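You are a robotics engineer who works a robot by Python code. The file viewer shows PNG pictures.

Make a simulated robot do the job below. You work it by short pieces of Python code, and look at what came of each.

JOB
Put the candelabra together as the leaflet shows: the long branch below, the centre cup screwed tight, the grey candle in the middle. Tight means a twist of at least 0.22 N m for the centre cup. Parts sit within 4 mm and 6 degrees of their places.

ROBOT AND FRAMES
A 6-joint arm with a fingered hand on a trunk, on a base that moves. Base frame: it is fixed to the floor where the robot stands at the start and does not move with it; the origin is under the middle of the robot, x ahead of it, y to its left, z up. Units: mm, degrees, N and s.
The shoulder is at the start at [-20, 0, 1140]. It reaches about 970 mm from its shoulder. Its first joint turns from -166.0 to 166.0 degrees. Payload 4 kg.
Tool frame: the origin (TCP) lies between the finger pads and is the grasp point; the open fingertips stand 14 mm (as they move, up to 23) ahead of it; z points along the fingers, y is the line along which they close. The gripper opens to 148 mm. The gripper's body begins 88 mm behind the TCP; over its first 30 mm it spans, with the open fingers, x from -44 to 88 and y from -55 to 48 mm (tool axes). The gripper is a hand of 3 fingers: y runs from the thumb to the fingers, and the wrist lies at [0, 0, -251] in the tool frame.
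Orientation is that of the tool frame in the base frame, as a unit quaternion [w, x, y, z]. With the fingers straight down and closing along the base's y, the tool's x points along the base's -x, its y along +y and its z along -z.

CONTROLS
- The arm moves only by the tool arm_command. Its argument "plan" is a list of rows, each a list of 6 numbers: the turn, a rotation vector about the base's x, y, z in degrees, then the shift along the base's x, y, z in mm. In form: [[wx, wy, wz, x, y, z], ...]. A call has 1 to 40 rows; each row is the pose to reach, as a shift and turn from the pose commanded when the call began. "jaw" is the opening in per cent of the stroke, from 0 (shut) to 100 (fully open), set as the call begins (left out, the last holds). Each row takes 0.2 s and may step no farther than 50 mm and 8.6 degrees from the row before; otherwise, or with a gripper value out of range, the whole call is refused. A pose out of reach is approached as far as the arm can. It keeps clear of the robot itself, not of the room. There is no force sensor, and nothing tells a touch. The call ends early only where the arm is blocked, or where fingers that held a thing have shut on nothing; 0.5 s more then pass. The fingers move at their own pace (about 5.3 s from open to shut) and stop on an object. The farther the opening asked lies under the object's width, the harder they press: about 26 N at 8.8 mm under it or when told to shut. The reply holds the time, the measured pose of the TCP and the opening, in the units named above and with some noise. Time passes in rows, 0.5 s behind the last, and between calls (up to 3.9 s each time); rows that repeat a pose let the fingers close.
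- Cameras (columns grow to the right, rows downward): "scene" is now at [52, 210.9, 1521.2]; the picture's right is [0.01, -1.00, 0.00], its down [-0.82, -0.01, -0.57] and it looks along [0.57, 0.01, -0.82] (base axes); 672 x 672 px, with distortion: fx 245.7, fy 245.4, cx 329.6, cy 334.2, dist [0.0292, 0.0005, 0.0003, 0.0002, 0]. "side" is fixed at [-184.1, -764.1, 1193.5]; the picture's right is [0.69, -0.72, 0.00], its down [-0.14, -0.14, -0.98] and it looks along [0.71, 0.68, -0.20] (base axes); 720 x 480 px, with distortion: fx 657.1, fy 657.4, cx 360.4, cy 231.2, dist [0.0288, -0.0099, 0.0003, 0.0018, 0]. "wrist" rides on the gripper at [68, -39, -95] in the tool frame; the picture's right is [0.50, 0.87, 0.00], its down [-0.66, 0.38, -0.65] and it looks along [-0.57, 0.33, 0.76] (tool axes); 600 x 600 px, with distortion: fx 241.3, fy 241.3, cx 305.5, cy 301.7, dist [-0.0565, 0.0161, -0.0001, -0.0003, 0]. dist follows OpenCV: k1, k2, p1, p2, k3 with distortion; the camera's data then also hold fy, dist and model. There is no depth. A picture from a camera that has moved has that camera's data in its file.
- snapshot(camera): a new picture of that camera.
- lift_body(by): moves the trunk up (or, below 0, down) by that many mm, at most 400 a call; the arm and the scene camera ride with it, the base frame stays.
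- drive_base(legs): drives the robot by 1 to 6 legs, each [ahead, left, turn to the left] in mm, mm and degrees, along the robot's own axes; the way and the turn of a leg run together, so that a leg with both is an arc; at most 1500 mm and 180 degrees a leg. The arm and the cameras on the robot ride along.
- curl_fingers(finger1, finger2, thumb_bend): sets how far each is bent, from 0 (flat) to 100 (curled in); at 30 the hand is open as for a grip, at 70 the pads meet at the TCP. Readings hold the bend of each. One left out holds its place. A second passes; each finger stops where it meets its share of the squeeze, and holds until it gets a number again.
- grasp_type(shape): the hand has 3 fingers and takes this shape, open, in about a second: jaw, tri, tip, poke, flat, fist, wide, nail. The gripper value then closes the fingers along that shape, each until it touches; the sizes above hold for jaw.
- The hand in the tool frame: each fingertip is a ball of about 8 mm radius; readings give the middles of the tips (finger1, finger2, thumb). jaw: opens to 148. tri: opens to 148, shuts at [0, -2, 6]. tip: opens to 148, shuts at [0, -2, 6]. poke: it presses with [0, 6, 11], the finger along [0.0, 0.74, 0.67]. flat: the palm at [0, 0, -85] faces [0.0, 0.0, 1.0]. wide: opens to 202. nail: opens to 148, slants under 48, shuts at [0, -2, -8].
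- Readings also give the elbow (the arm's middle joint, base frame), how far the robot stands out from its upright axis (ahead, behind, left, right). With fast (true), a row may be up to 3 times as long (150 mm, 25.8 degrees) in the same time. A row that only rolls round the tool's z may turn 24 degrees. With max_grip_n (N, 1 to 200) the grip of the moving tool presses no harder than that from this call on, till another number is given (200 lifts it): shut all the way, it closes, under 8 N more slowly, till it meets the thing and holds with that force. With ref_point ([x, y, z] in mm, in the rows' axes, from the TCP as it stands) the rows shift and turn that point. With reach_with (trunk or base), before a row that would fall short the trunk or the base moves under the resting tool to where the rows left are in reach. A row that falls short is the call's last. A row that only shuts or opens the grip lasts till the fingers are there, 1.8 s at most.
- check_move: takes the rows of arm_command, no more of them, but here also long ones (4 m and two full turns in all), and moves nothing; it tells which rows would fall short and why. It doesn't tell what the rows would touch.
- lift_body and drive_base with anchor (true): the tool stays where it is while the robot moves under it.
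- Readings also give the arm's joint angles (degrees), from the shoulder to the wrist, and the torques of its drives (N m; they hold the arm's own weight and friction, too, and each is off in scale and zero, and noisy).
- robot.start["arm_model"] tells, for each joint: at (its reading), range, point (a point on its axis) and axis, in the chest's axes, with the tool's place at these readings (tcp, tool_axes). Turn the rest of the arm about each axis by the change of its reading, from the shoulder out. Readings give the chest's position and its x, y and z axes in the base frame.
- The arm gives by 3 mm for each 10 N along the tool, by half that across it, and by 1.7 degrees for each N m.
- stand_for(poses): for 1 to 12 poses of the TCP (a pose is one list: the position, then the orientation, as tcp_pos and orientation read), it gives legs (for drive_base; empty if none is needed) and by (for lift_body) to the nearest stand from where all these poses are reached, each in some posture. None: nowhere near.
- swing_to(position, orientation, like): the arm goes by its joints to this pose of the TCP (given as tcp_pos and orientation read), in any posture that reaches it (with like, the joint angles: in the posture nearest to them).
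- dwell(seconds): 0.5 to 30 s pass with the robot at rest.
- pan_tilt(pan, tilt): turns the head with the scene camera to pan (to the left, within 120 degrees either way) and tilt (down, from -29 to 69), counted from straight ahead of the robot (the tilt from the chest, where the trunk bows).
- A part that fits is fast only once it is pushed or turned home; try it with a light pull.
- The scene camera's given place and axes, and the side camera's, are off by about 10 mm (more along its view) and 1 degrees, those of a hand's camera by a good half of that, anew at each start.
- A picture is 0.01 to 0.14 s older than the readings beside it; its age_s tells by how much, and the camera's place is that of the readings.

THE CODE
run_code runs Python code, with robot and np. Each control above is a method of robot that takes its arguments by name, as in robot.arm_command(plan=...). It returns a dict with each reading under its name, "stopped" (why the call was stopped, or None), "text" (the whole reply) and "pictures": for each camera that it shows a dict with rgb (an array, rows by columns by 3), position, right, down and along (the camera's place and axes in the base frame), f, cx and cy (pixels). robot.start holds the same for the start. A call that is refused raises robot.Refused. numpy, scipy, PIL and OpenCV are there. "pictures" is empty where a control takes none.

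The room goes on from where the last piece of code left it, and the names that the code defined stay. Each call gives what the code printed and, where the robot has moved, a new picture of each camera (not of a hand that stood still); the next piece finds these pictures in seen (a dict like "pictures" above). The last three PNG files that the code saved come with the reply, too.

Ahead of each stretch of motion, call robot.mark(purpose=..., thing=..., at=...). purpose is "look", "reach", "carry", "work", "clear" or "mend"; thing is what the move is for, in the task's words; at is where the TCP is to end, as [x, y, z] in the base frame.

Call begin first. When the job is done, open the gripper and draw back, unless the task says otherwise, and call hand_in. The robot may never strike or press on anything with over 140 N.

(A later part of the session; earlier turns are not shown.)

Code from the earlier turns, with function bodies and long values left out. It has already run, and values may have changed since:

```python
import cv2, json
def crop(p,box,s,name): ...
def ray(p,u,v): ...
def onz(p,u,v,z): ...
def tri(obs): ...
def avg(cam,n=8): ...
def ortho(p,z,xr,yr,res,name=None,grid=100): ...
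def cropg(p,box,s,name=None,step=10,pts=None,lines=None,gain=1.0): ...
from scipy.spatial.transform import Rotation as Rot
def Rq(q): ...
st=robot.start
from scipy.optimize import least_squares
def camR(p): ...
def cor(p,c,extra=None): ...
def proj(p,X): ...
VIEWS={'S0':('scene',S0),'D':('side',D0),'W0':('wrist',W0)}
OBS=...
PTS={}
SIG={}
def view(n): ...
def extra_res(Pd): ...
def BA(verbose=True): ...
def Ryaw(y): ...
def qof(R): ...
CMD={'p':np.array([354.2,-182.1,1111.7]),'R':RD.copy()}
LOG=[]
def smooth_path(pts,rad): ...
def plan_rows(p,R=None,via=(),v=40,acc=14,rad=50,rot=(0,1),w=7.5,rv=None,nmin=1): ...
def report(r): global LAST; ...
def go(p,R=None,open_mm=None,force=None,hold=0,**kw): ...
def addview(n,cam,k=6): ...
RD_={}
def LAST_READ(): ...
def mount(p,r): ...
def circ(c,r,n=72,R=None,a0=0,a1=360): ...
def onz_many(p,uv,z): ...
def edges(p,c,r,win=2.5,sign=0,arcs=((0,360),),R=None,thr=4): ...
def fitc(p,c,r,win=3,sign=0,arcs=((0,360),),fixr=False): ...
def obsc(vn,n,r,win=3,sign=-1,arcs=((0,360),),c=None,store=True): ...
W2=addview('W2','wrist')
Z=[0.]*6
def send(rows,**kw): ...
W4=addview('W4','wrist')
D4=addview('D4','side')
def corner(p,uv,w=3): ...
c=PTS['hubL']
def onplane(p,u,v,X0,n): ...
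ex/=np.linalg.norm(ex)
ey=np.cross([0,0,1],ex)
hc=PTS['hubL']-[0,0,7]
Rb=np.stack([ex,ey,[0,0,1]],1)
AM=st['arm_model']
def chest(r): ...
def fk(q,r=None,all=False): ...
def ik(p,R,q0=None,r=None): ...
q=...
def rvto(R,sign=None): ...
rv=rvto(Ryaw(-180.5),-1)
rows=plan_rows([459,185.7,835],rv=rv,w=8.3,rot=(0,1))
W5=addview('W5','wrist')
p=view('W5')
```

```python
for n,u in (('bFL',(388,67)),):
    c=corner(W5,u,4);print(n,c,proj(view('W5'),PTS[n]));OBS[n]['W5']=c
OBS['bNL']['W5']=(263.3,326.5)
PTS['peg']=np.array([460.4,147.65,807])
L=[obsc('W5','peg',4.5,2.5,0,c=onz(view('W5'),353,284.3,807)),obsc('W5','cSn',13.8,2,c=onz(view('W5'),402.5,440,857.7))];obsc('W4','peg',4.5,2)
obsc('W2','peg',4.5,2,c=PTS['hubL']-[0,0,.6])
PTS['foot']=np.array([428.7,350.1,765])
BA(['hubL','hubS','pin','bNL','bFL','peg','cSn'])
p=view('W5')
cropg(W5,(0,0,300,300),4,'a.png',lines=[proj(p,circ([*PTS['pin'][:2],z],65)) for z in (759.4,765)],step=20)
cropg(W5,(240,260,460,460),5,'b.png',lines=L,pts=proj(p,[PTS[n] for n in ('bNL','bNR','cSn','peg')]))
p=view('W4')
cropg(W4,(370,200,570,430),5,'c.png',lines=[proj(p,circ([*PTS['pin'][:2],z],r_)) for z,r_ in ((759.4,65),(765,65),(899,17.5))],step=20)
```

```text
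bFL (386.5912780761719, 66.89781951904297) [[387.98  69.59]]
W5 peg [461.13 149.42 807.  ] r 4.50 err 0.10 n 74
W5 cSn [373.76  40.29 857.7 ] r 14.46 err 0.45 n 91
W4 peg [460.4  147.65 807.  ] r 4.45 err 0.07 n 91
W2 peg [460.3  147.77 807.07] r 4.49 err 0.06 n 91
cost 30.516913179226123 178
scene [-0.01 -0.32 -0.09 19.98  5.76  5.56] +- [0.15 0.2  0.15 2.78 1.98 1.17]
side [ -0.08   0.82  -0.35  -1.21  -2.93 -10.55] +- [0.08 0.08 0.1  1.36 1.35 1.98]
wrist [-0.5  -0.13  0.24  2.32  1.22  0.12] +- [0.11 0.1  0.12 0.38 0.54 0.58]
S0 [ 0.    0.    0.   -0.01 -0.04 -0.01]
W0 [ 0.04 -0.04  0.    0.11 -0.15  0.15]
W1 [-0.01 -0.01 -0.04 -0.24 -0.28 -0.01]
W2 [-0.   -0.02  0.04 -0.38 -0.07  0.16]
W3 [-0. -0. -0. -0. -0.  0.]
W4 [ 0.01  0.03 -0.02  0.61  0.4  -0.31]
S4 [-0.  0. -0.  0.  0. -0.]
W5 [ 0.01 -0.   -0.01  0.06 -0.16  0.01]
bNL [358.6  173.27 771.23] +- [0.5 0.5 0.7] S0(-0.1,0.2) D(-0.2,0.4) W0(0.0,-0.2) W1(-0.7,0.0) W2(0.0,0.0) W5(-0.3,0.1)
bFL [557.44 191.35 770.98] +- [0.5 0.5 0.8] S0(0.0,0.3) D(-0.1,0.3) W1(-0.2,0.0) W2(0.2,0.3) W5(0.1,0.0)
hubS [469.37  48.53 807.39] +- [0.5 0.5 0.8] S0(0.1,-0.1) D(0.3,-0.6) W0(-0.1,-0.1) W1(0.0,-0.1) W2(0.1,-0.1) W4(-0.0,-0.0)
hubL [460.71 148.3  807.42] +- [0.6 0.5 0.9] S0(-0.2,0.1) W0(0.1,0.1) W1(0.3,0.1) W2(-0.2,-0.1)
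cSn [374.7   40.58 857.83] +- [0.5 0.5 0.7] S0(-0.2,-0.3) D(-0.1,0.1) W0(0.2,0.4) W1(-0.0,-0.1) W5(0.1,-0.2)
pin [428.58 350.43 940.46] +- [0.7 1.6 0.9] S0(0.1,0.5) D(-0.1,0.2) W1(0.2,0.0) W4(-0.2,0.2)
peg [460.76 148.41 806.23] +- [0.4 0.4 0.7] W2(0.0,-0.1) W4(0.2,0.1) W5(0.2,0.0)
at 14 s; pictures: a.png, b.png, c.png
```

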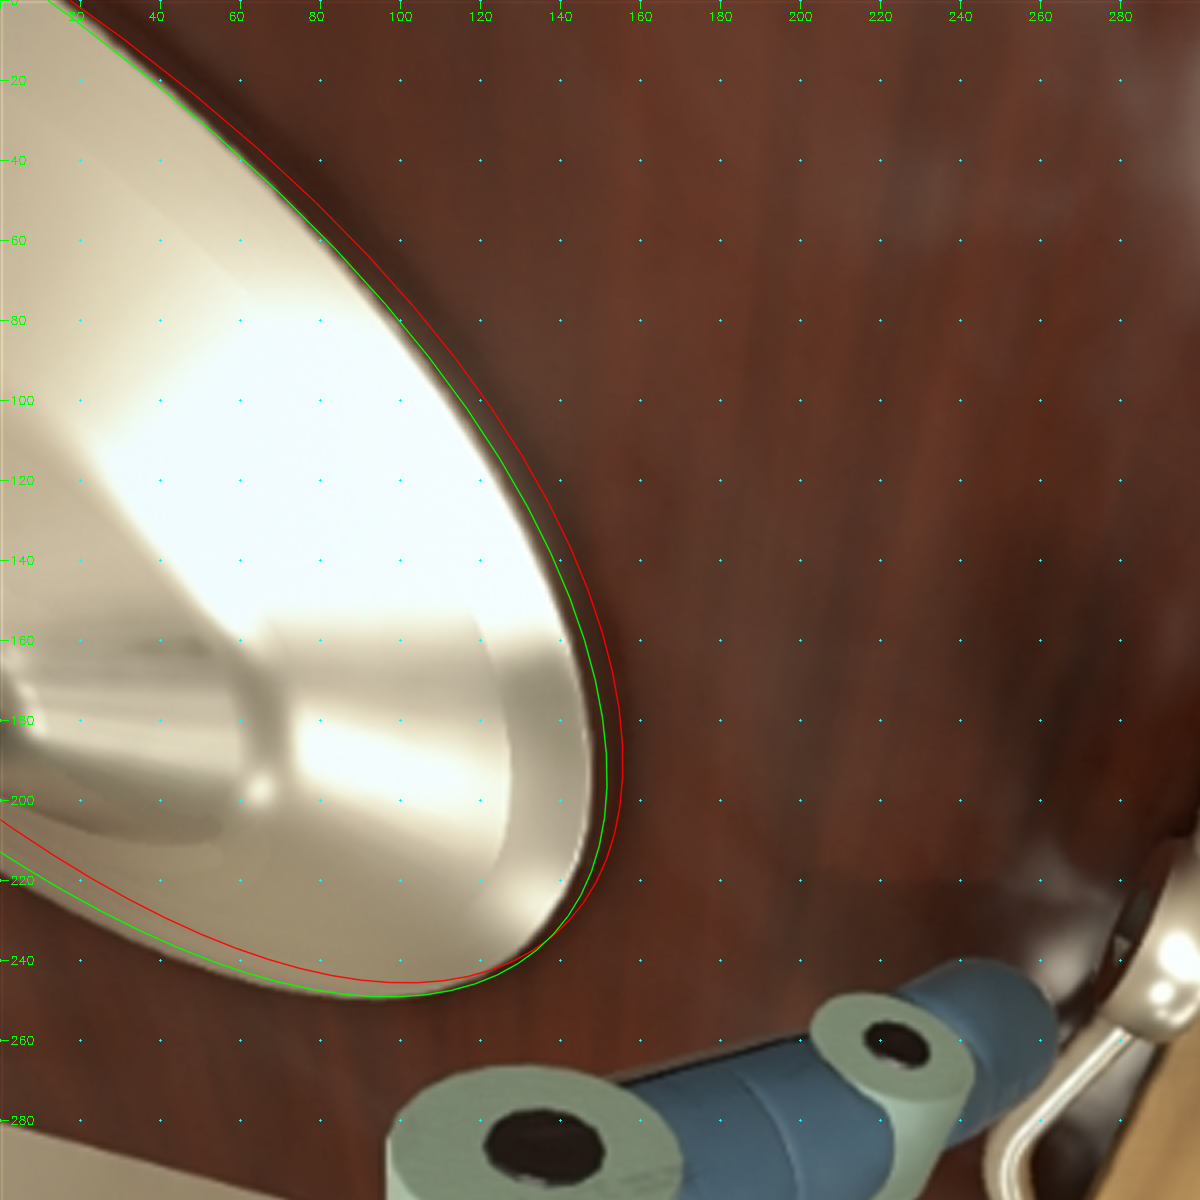

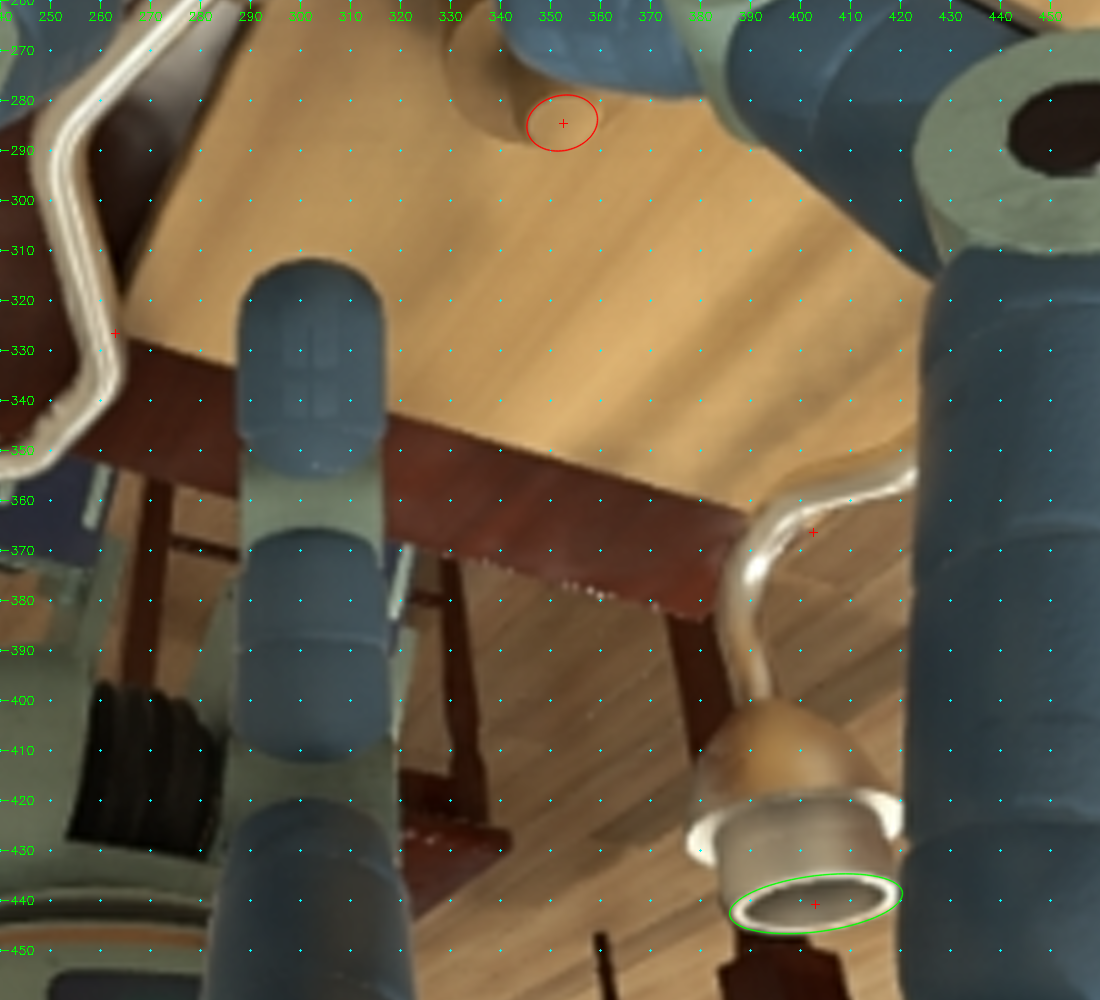

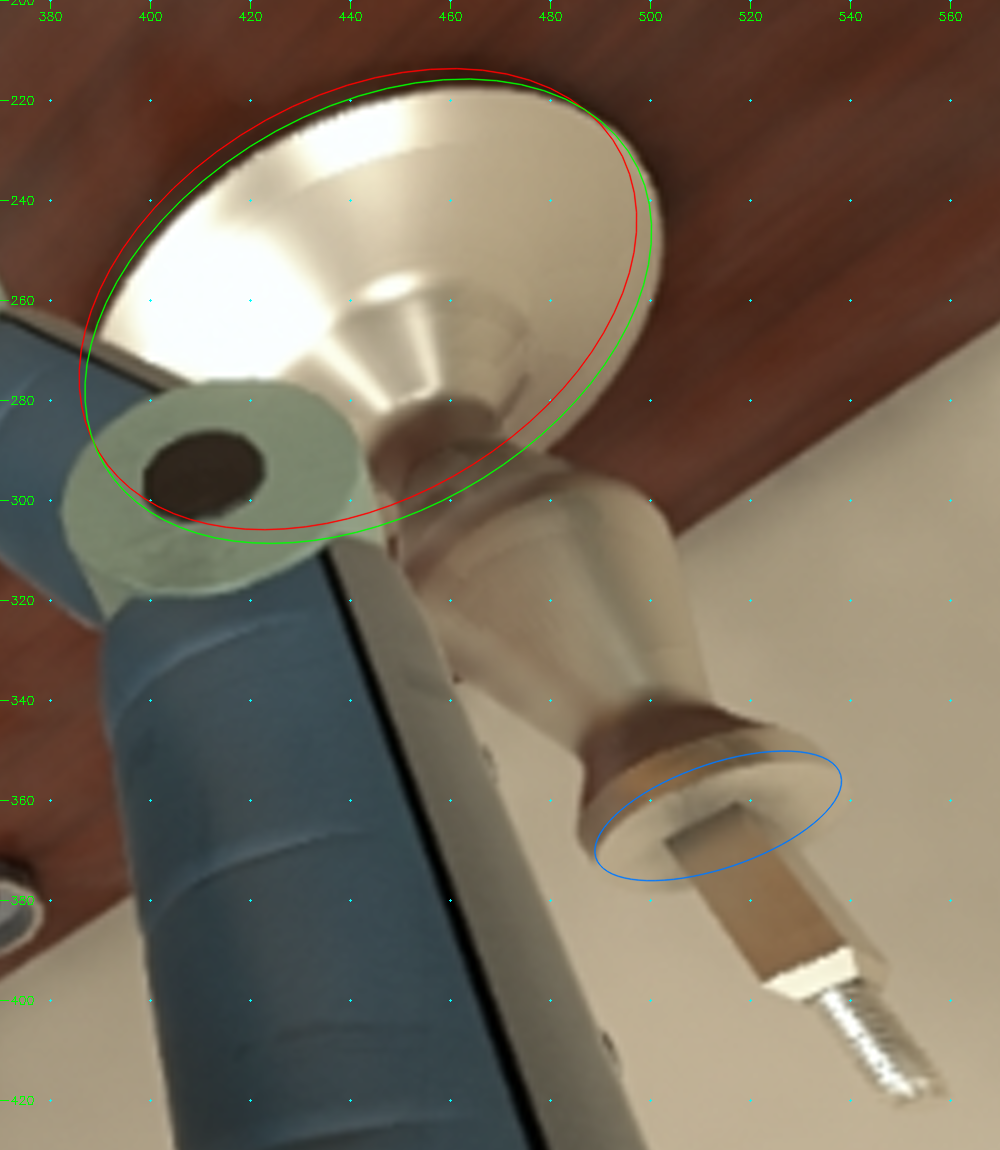

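```python
def fitmulti(vns,c,r,sign=-1,wins=(3,2,1.25),arcs=None,fixr=False):
    x=np.r_[c,r]
    for w in wins:
        Es={v:edges(view(v),x[:3],x[3],w,sign,(arcs or {}).get(v,((0,360),))) for v in vns}
        def f(y,rep=False):
            o={}
            for v,E in Es.items():
                p=view(v);X=onz_many(p,E,y[2]);d=X[:,:2]-y[:2];d/=np.linalg.norm(d,axis=1)[:,None]
                Q=np.c_[y[:2]+d*(r if fixr else y[3]),np.full(len(d),y[2])];uv=proj(p,Q);t=proj(p,Q+np.c_[-d[:,1],d[:,0],0*d[:,0]]*.1)-uv;t/=np.linalg.norm(t,axis=1)[:,None]
                o[v]=(E-uv)[:,0]*t[:,1]-(E-uv)[:,1]*t[:,0]
            return o if rep else np.concatenate(list(o.values()))
        x=least_squares(f,x,loss='cauchy',f_scale=.4).x
    print('fit',x,{v:(len(e),round(float(np.median(np.abs(e))),2)) for v,e in f(x,True).items()});return x
x=fitmulti(['W1','W2','W4','W5','D','S0'],[429,351,769],65)
print(onz(view('W5'),0,0,0)*0)
# post corners
p=view('W4');ax=x[:2]
for nm_,uv in (('bot+x',(502.8,368.2)),('bot-x',(517.5,360.5)),('top+x',(522.2,397)),('top-x',(539.7,389)),('ch+x',(530.5,400)),('ch-x',(541.7,395.3))):
    off=4.2 if nm_[:2]=='ch' else 6
    X=onplane(p,*uv,np.r_[ax,0]-ey*off,ey);print(nm_,(X-np.r_[ax,0])@Rb)
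print('pin',(onplane(p,553,417,np.r_[ax,0],ey)-np.r_[ax,0])@Rb)
ARM=np.array([[14,0,0.5],[54,0,9],[105,0,-21],[139,0,-17],[144.5,0,-9.5],[144.5,0,39]])
def brlines(p,c,R,arm=ARM):
    L=[proj(p,c+(arm*[s,1,1])@R.T) for s in (1,-1)]
    L+=[proj(p,circ(c+R@[0,0,z],r_,R=R)) for z,r_ in ((7,15),(-7,15),(0,17))]
    L+=[proj(p,circ(c+R@[s*arm[-1,0],0,arm[-1,2]+z],r_,R=R)) for s in (1,-1) for z,r_ in ((0,13.8),(-14,19.5))]
    return L
p=view('W5')
hp=onz(p,323.5,153,777);hn=onz(p,251,290,777);print(hp,hn,(hp+hn)/2,np.degrees(np.arctan2(*(hp-hn)[1::-1])))
ep=onz(p,433,87,776);en=onz(p,261,338,776);print(ep,en,(ep+en)/2,np.degrees(np.arctan2(*(ep-en)[1::-1])))
Rl=Rot.from_euler('z',-.7,degrees=True).as_matrix()@Rot.from_euler('x',-88,degrees=True).as_matrix();cl=np.array([459.3,191.3,776.5])
cropg(W5,(170,0,520,380),3.3,'a.png',lines=brlines(p,cl,Rl),step=20)
cropg(W4,(230,0,540,350),3.3,'b.png',lines=brlines(view('W4'),cl,Rl),step=20)
cropg(D4,(110,275,340,395),6,'c.png',lines=brlines(view('D4'),cl,Rl))
```

```text
fit [429.31 352.11 767.14  65.79] {'W1': (58, 0.35), 'W2': (36, 0.31), 'W4': (57, 0.2), 'W5': (36, 0.59), 'D': (72, 0.23), 'S0': (87, 0.3)}
[0. 0. 0.]
bot+x [  5.84  -6.   900.42]
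bot-x [ -6.02  -6.   900.5 ]
top+x [  6.19  -6.   924.33]
top-x [ -6.1  -6.  924.1]
ch+x [  3.33  -4.2  927.44]
ch-x [ -4.25  -4.2  927.42]
pin [ -0.63   0.   939.96]
[511.67 199.53 777.  ] [400.71 200.06 777.  ] [456.19 199.8  777.  ] -0.27675861573730876
[562.24 167.78 776.  ] [347.49 170.16 776.  ] [454.87 168.97 776.  ] -0.6357882262684609
at 14 s; pictures: a.png, b.png, c.png
```

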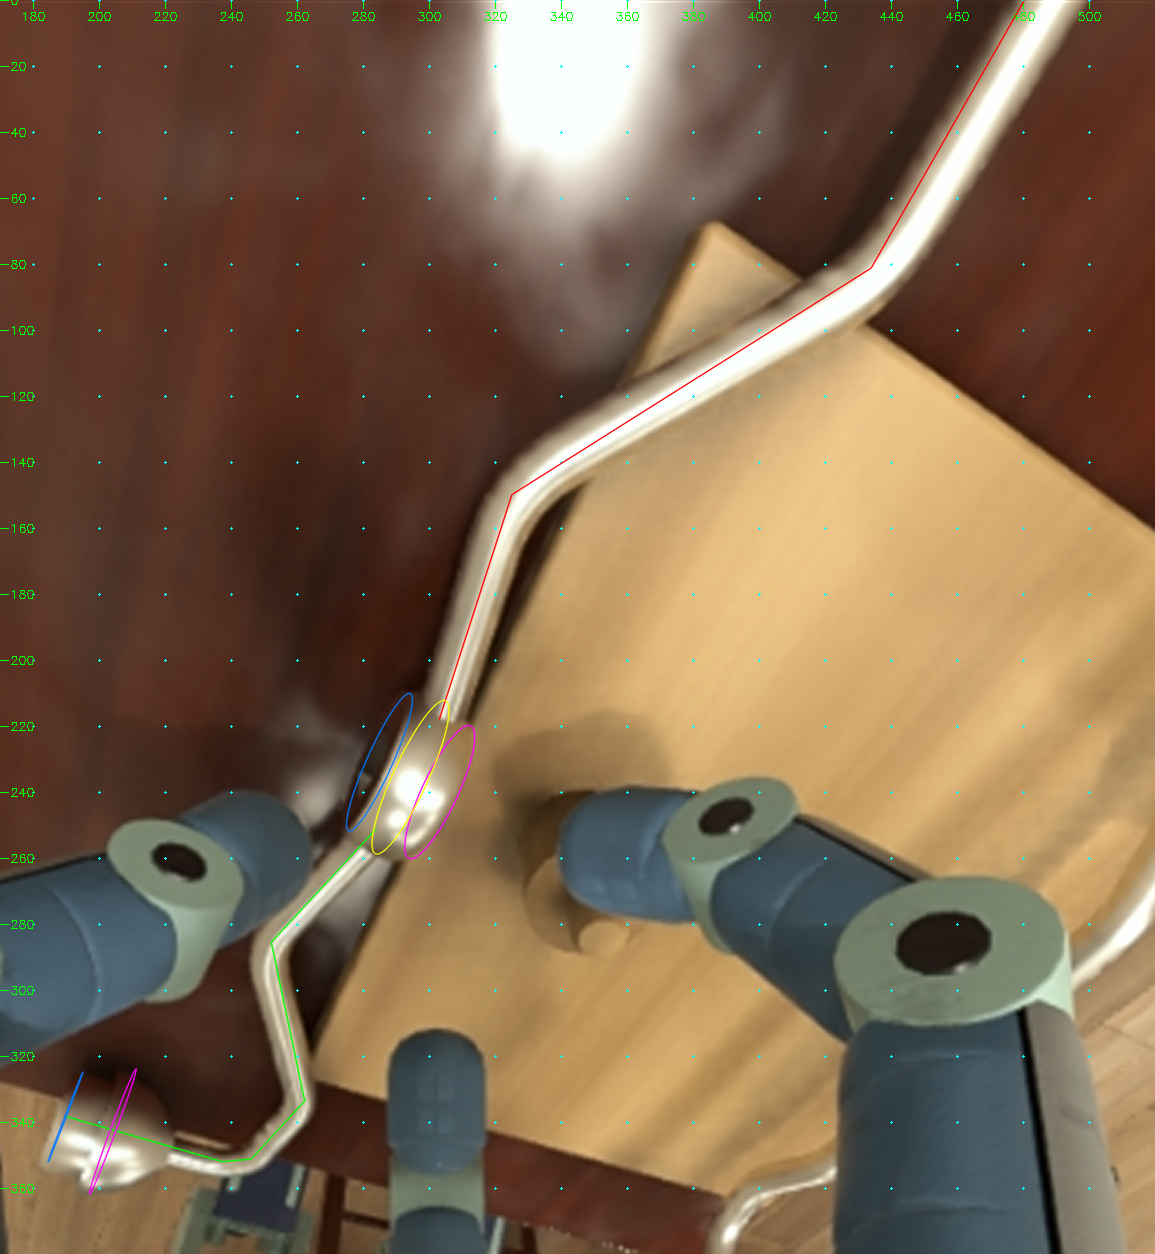

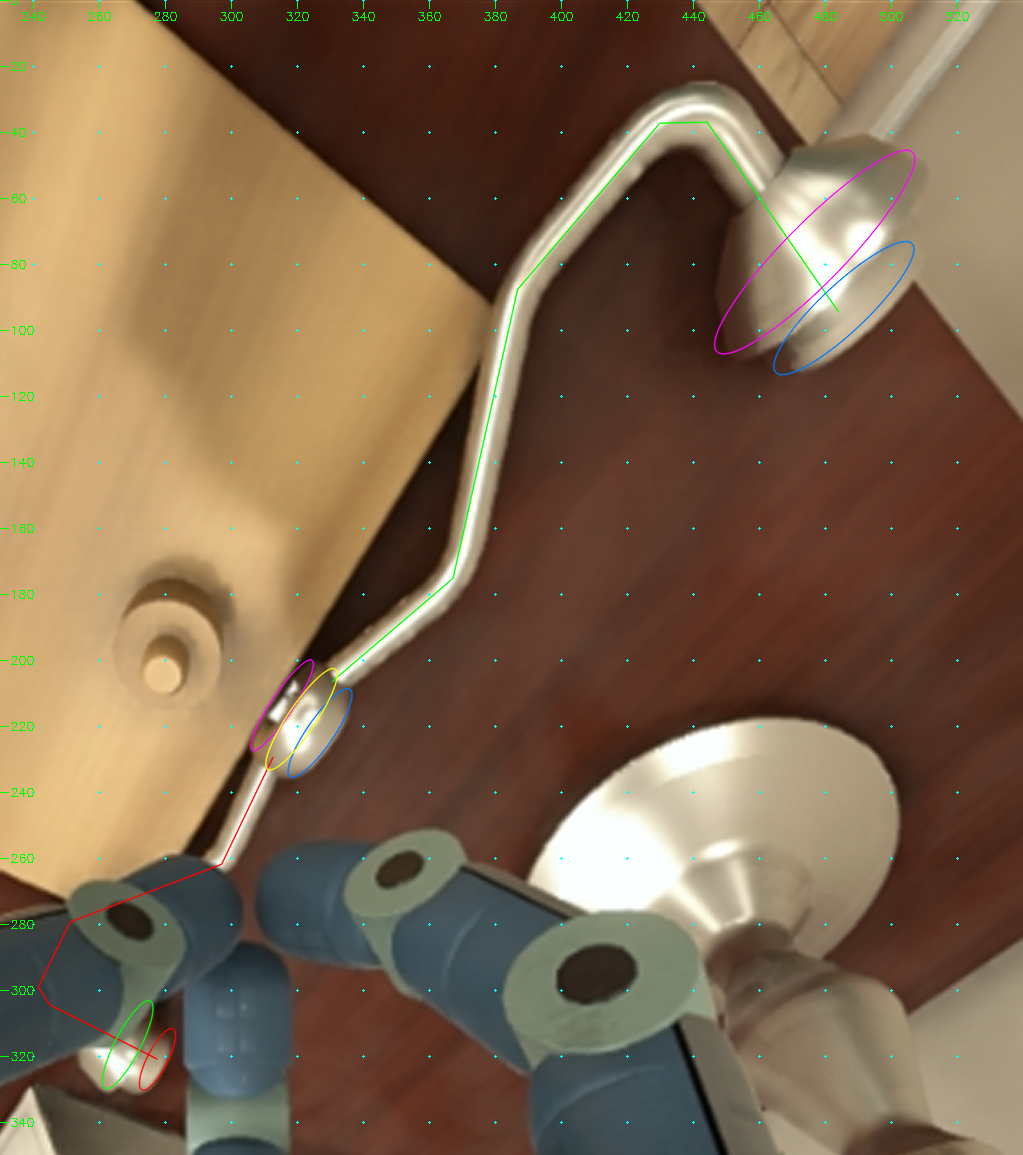

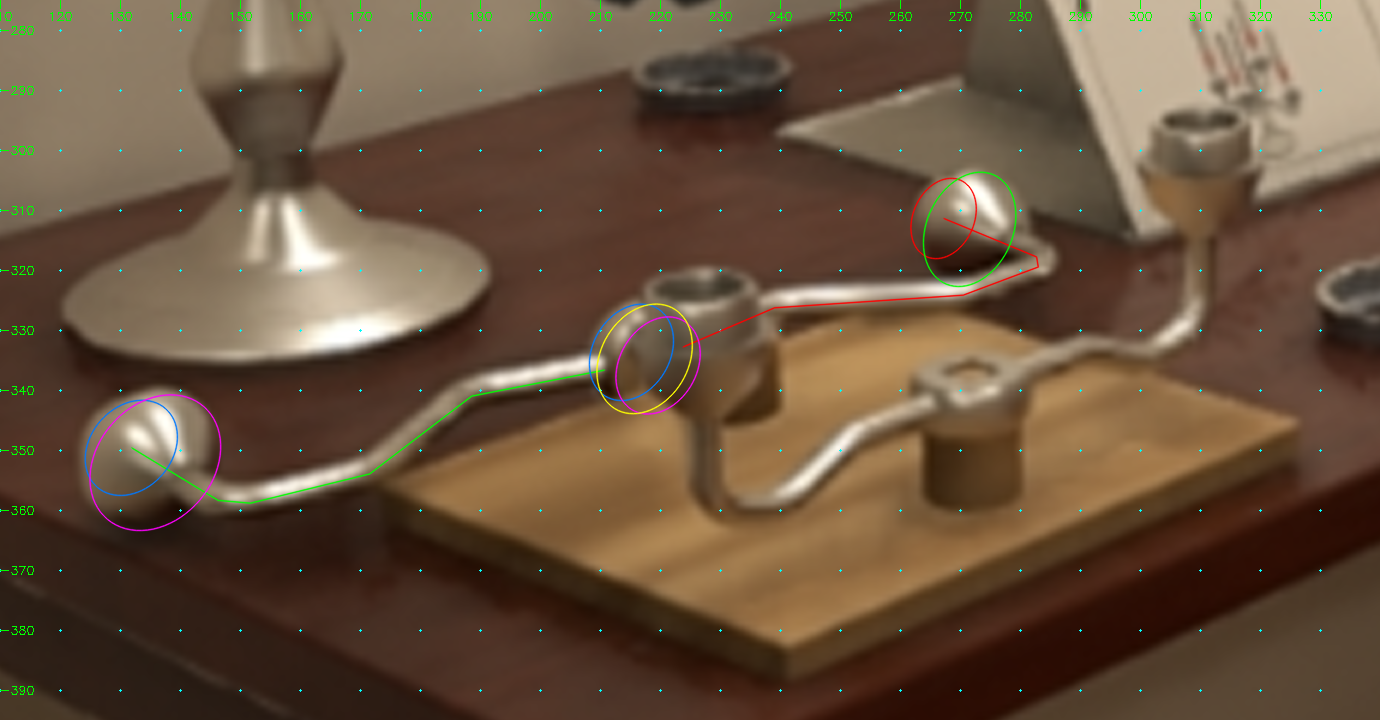

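```python
print(mount(W5,LAST)[0])
STEM=np.array([429.2,351.8])
robot.mark(purpose='mend',thing='long branch',at=[459,186,786])
r=go([459.2,186.3,786],Ryaw(-180.7),v=20,acc=8)
W6=addview('W6','wrist');SIG['W6']=SIG['W4'];print(mount(W6,LAST)[0])
cl=np.array([459.2,191.2,778.2]);ARM[-2:,0]=145
def tipsw(r=None):
    r=LAST if r is None else r
    return np.array(r['fingertips'])@Rq(r['orientation']).T+r['tcp_pos']
p=view('W6');cropg(W6,(200,190,410,370),5.5,'a.png',pts=proj(p,tipsw()),lines=brlines(p,cl,Rl));print(tipsw())
```

```text
[ 68.56 -40.17 -93.64]
t 15.3 stop None tcp [460.7 186.  786.8] err [ 1.5 -0.3  0.8] rot err [-0.11  0.12  0.01] grip 43.9
   tips [[26.6, 14.5, 5.8], [-26.0, 15.0, 6.6], [0.1, -29.6, 5.9]] q [-20.9  47.8   0.   99.1  -5.6  27.  116.4] tau [ -2.11 -13.74  -0.06  -5.75   0.09   0.02   0.08]
[ 66.75 -39.02 -94.41]
[[487.11 171.17 780.98]
 [434.51 171.3  780.28]
 [461.14 215.58 780.84]]
at 15 s; pictures: scene, wrist, side, a.png
```

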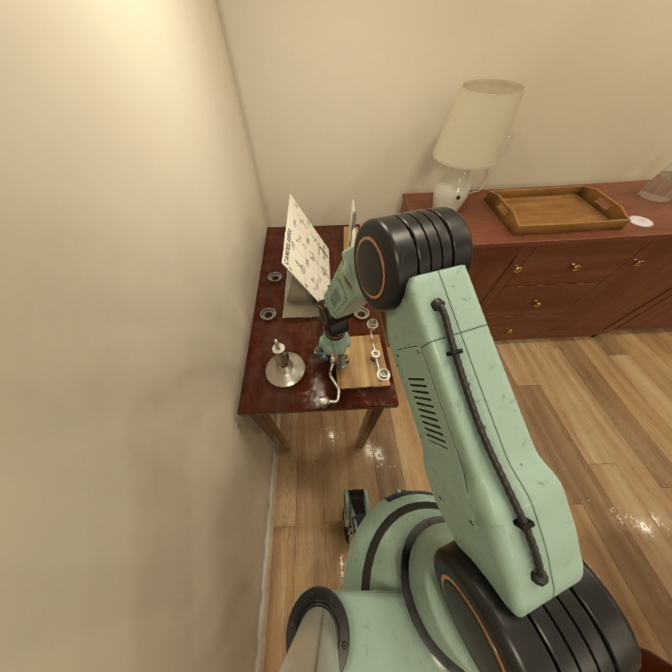

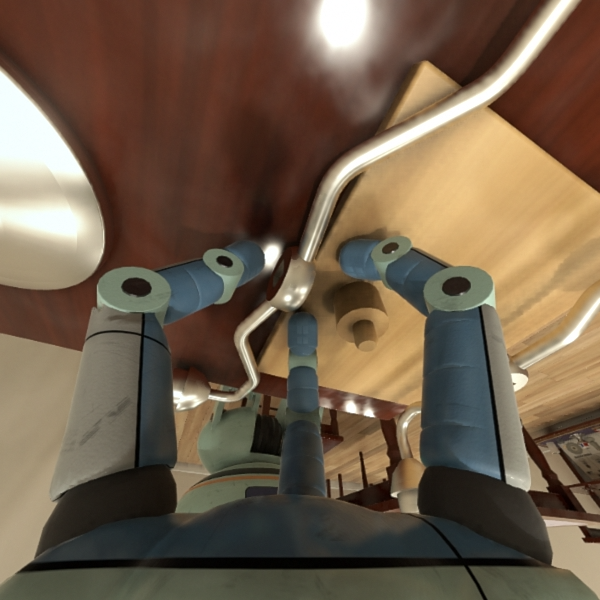

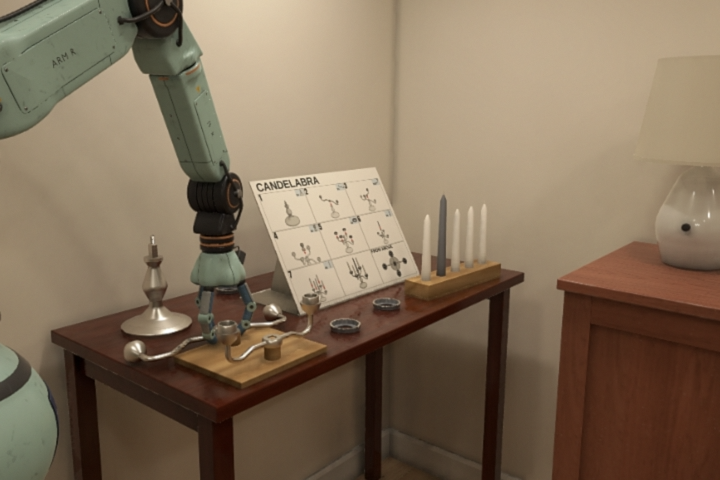

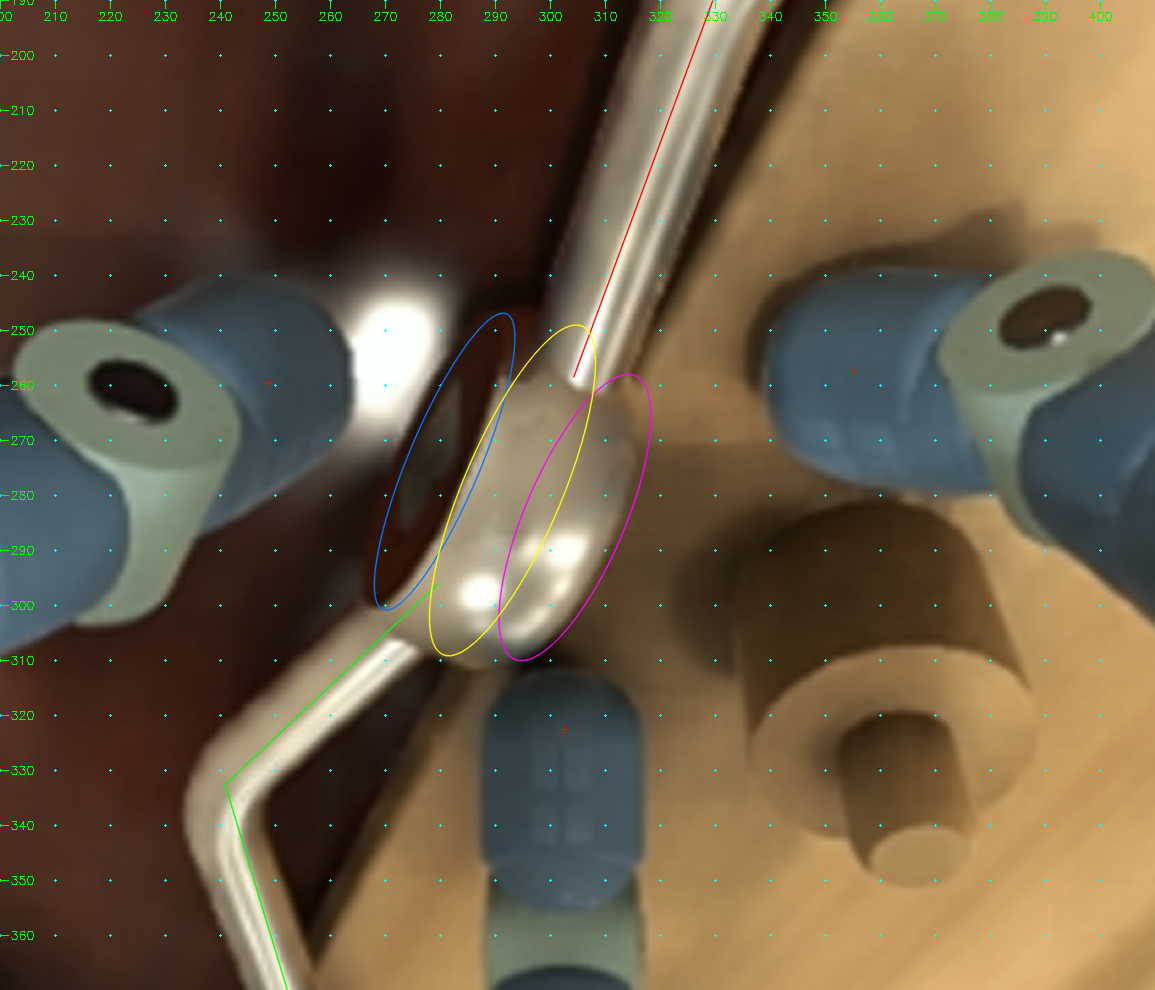

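```python
r=send([Z],jaw=0,max_grip_n=16)
print(r['bend'])
W7=addview('W7','wrist');SIG['W7']=SIG['W4']
p=view('W7');cropg(W7,(200,190,410,370),5.5,'a.png',pts=proj(p,tipsw()),lines=brlines(p,cl,Rl));print(tipsw())
```

```text
t 18.0 stop None tcp [460.6 186.1 786.9] err [ 1.4 -0.2  0.9] rot err [-0.11  0.12  0.01] grip 17.9
   tips [[6.1, 6.4, 2.5], [-5.9, 5.2, 2.9], [0.5, -17.6, 5.1]] q [-20.9  47.7   0.   99.1  -5.6  27.1 116.5] tau [ -1.81 -15.2   -0.13  -6.76   0.24   0.09  -0.04]
[71.0, 71.0, 64.0]
[[466.62 179.62 784.4 ]
 [454.63 180.97 784.02]
 [461.3  203.68 781.76]]
at 18 s; pictures: scene, wrist, side, a.png
```

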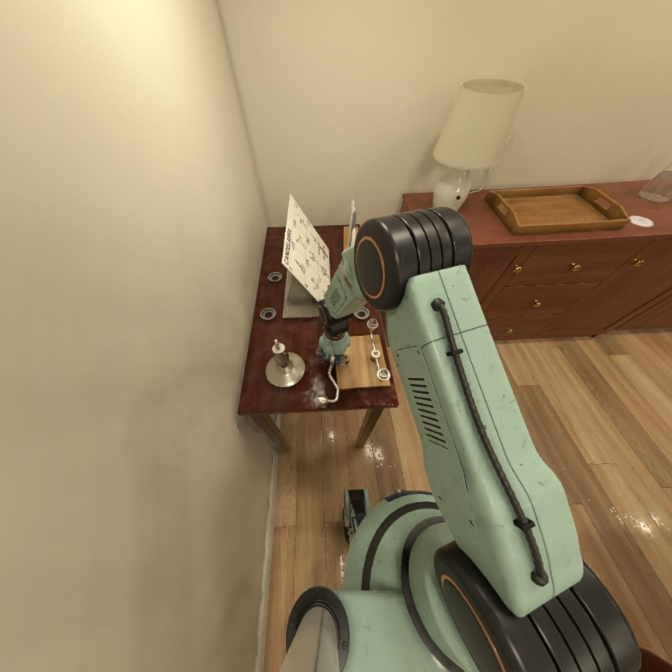

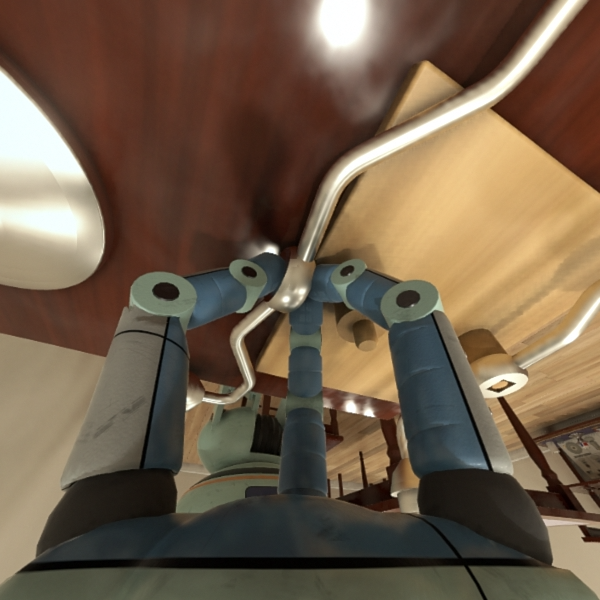

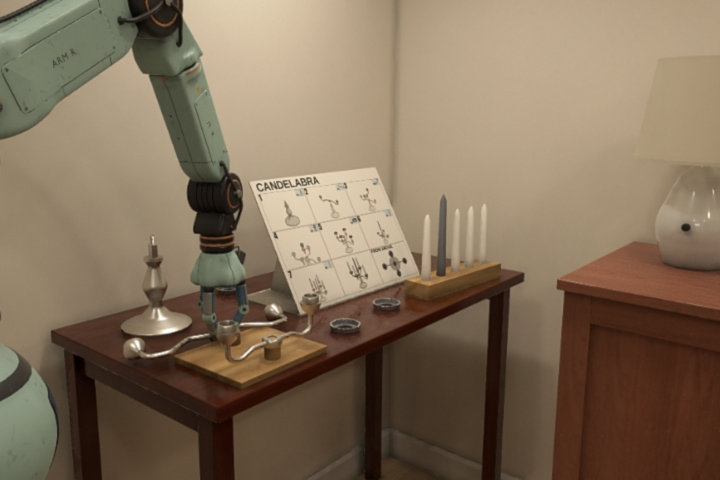

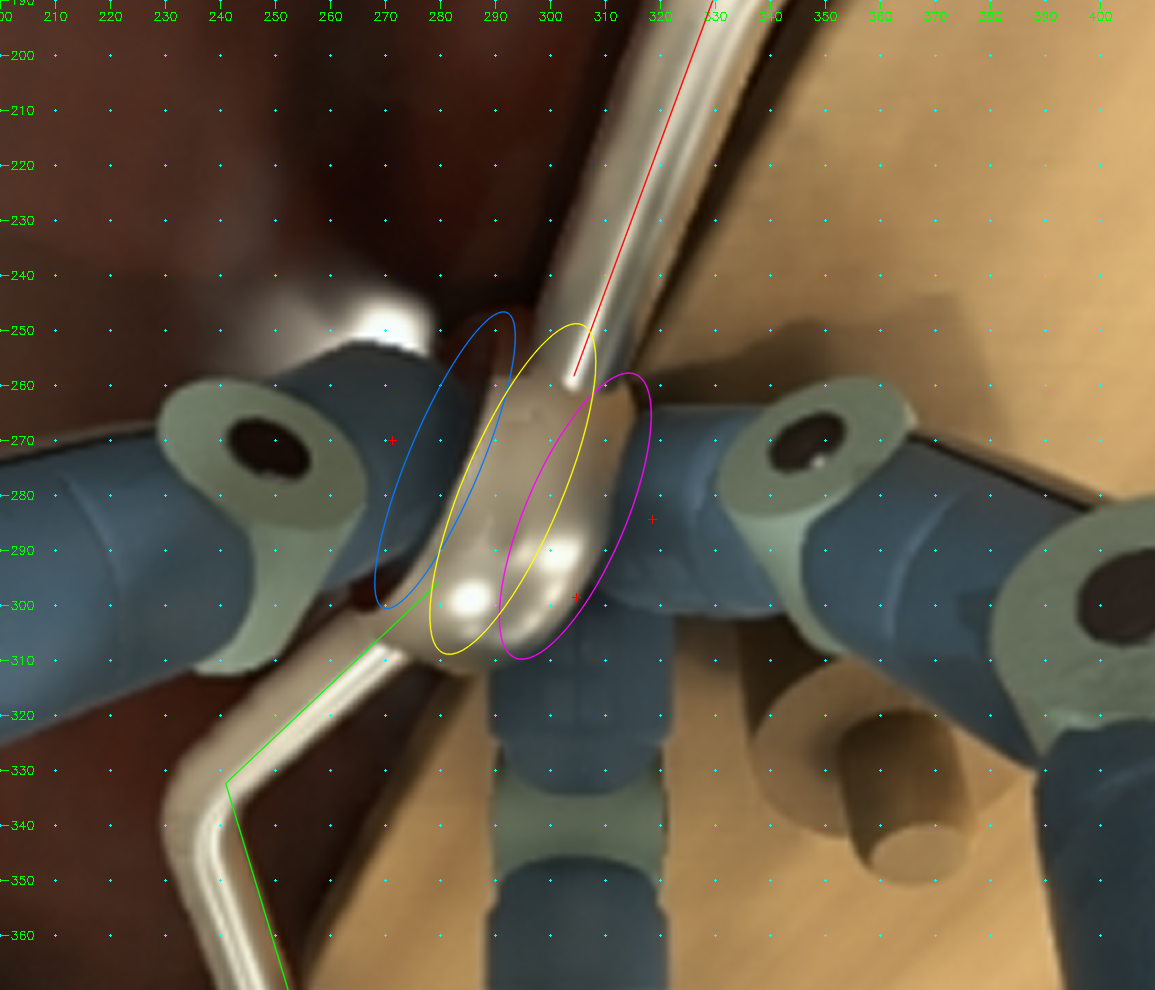

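```python
robot.mark(purpose='mend',thing='long branch',at=[459,192,785])
r=go([459.2,192.3,785],v=5,acc=5)
r=robot.curl_fingers(finger1=65,finger2=65,thumb_bend=74);report(r);print(r['bend'])
W7=addview('W7','wrist');SIG['W7']=SIG['W4']
p=view('W7');cropg(W7,(200,190,410,370),5.5,'a.png',pts=proj(p,tipsw()),lines=brlines(p,cl,Rl));print(tipsw())
```

```text
t 18.8 stop None tcp [459.8 191.6 785.2] err [ 0.6 -0.7  0.2] rot err [-0.11  0.12  0.01] grip 17.9
   tips [[6.1, 6.4, 2.5], [-5.9, 5.2, 2.9], [0.5, -17.6, 5.1]] q [-21.5  48.2   0.   98.5  -5.8  27.3 117.2] tau [ -1.87 -15.03  -0.13  -6.69   0.2   -0.01  -0.02]
t 19.8 stop None tcp [460.4 192.3 787.3] err [1.2 0.  2.3] rot err [-0.11  0.12  0.01] grip 15.4
   tips [[19.5, 8.7, 2.5], [-17.7, 9.1, 6.2], [-0.2, -14.3, 7.4]] q [-21.5  48.    0.   98.5  -5.7  27.5 117.1] tau [ -1.63 -12.33  -0.02  -5.04   0.26   0.45   0.09]
[65.0, 63.0, 68.0]
[[479.79 183.36 784.78]
 [442.58 183.4  781.15]
 [460.36 206.59 779.87]]
at 20 s; pictures: scene, wrist, side, a.png
```

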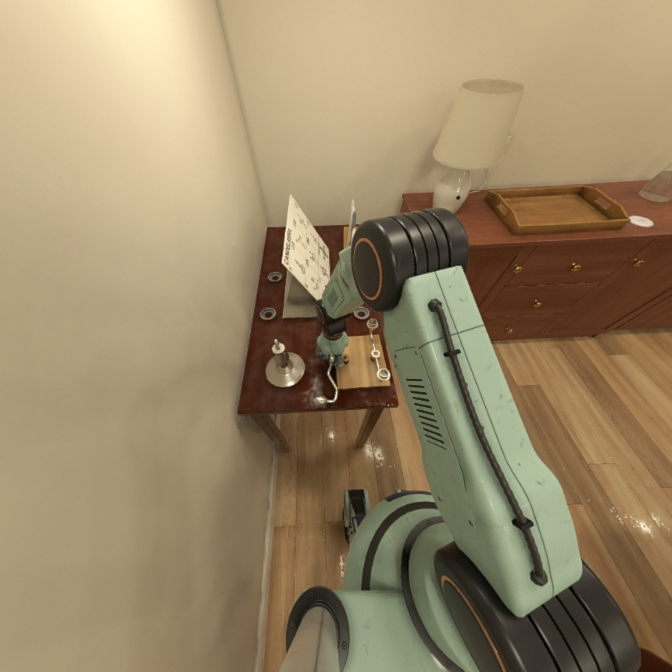

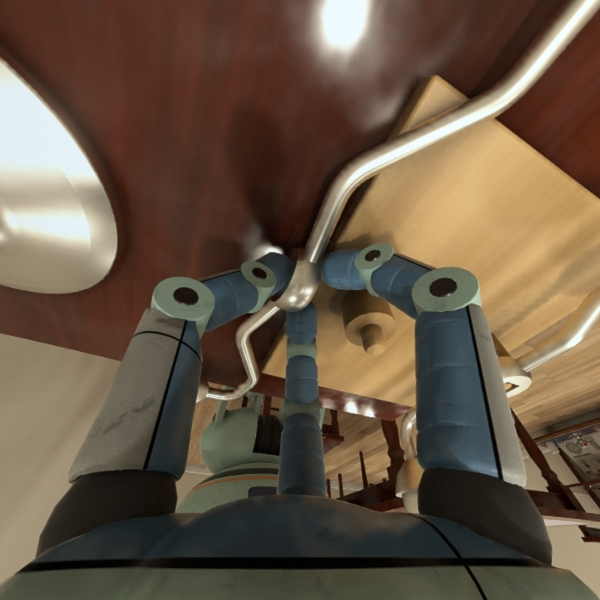

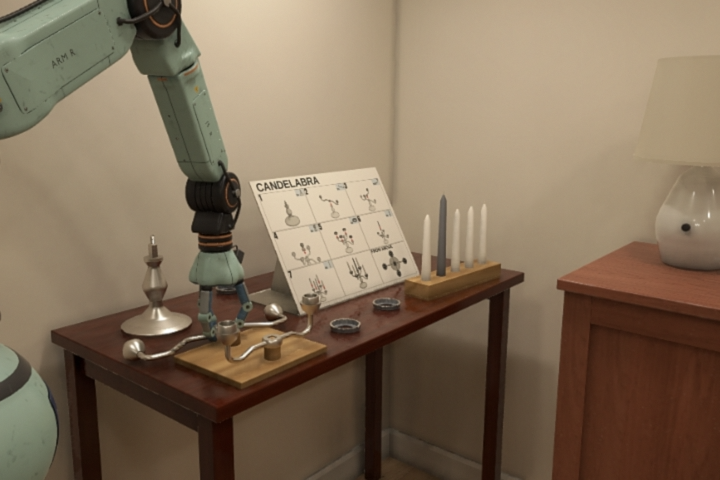

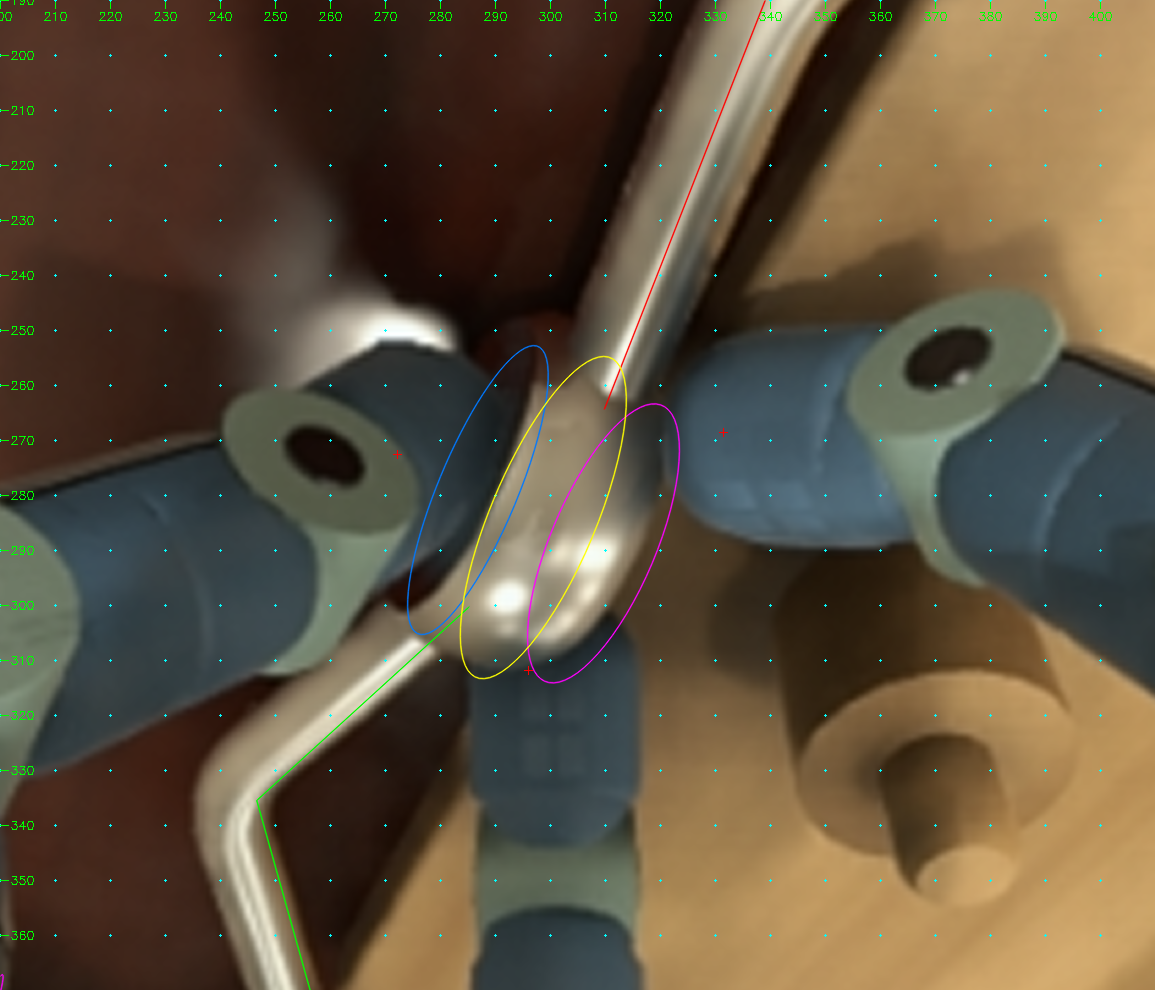

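```python
robot.mark(purpose='mend',thing='long branch',at=[459,192,799])
r=go([459.2,192.3,799],v=4,acc=3)
print(r['bend'])
W8=addview('W8','wrist');SIG['W8']=SIG['W4'];D8=addview('D8','side')
p=view('W8');cropg(W8,(200,190,410,370),5.5,'a.png',pts=proj(p,tipsw()));print(tipsw(),mount(W8,LAST)[0],mount(W7,RD_['W7'])[0])
cropg(D8,(110,265,340,385),6,'b.png')
```

```text
t 21.8 stop None tcp [460.  192.6 797.7] err [ 0.8  0.3 -1.3] rot err [-0.11  0.12  0.01] grip 13.7
   tips [[18.5, 9.8, 4.0], [-15.3, 12.3, 9.0], [-0.3, -10.7, 11.1]] q [-21.6  46.4   0.   99.3  -5.6  28.3 117.1] tau [ -1.49 -14.96   0.    -6.95  -0.01  -0.03   0.09]
[64.0, 62.0, 70.0]
[[478.37 182.57 793.68]
 [444.54 180.47 788.76]
 [459.81 203.28 786.58]] [ 68.55 -38.43 -96.21] [ 69.27 -37.24 -95.11]
at 22 s; pictures: scene, wrist, side, a.png, b.png
```

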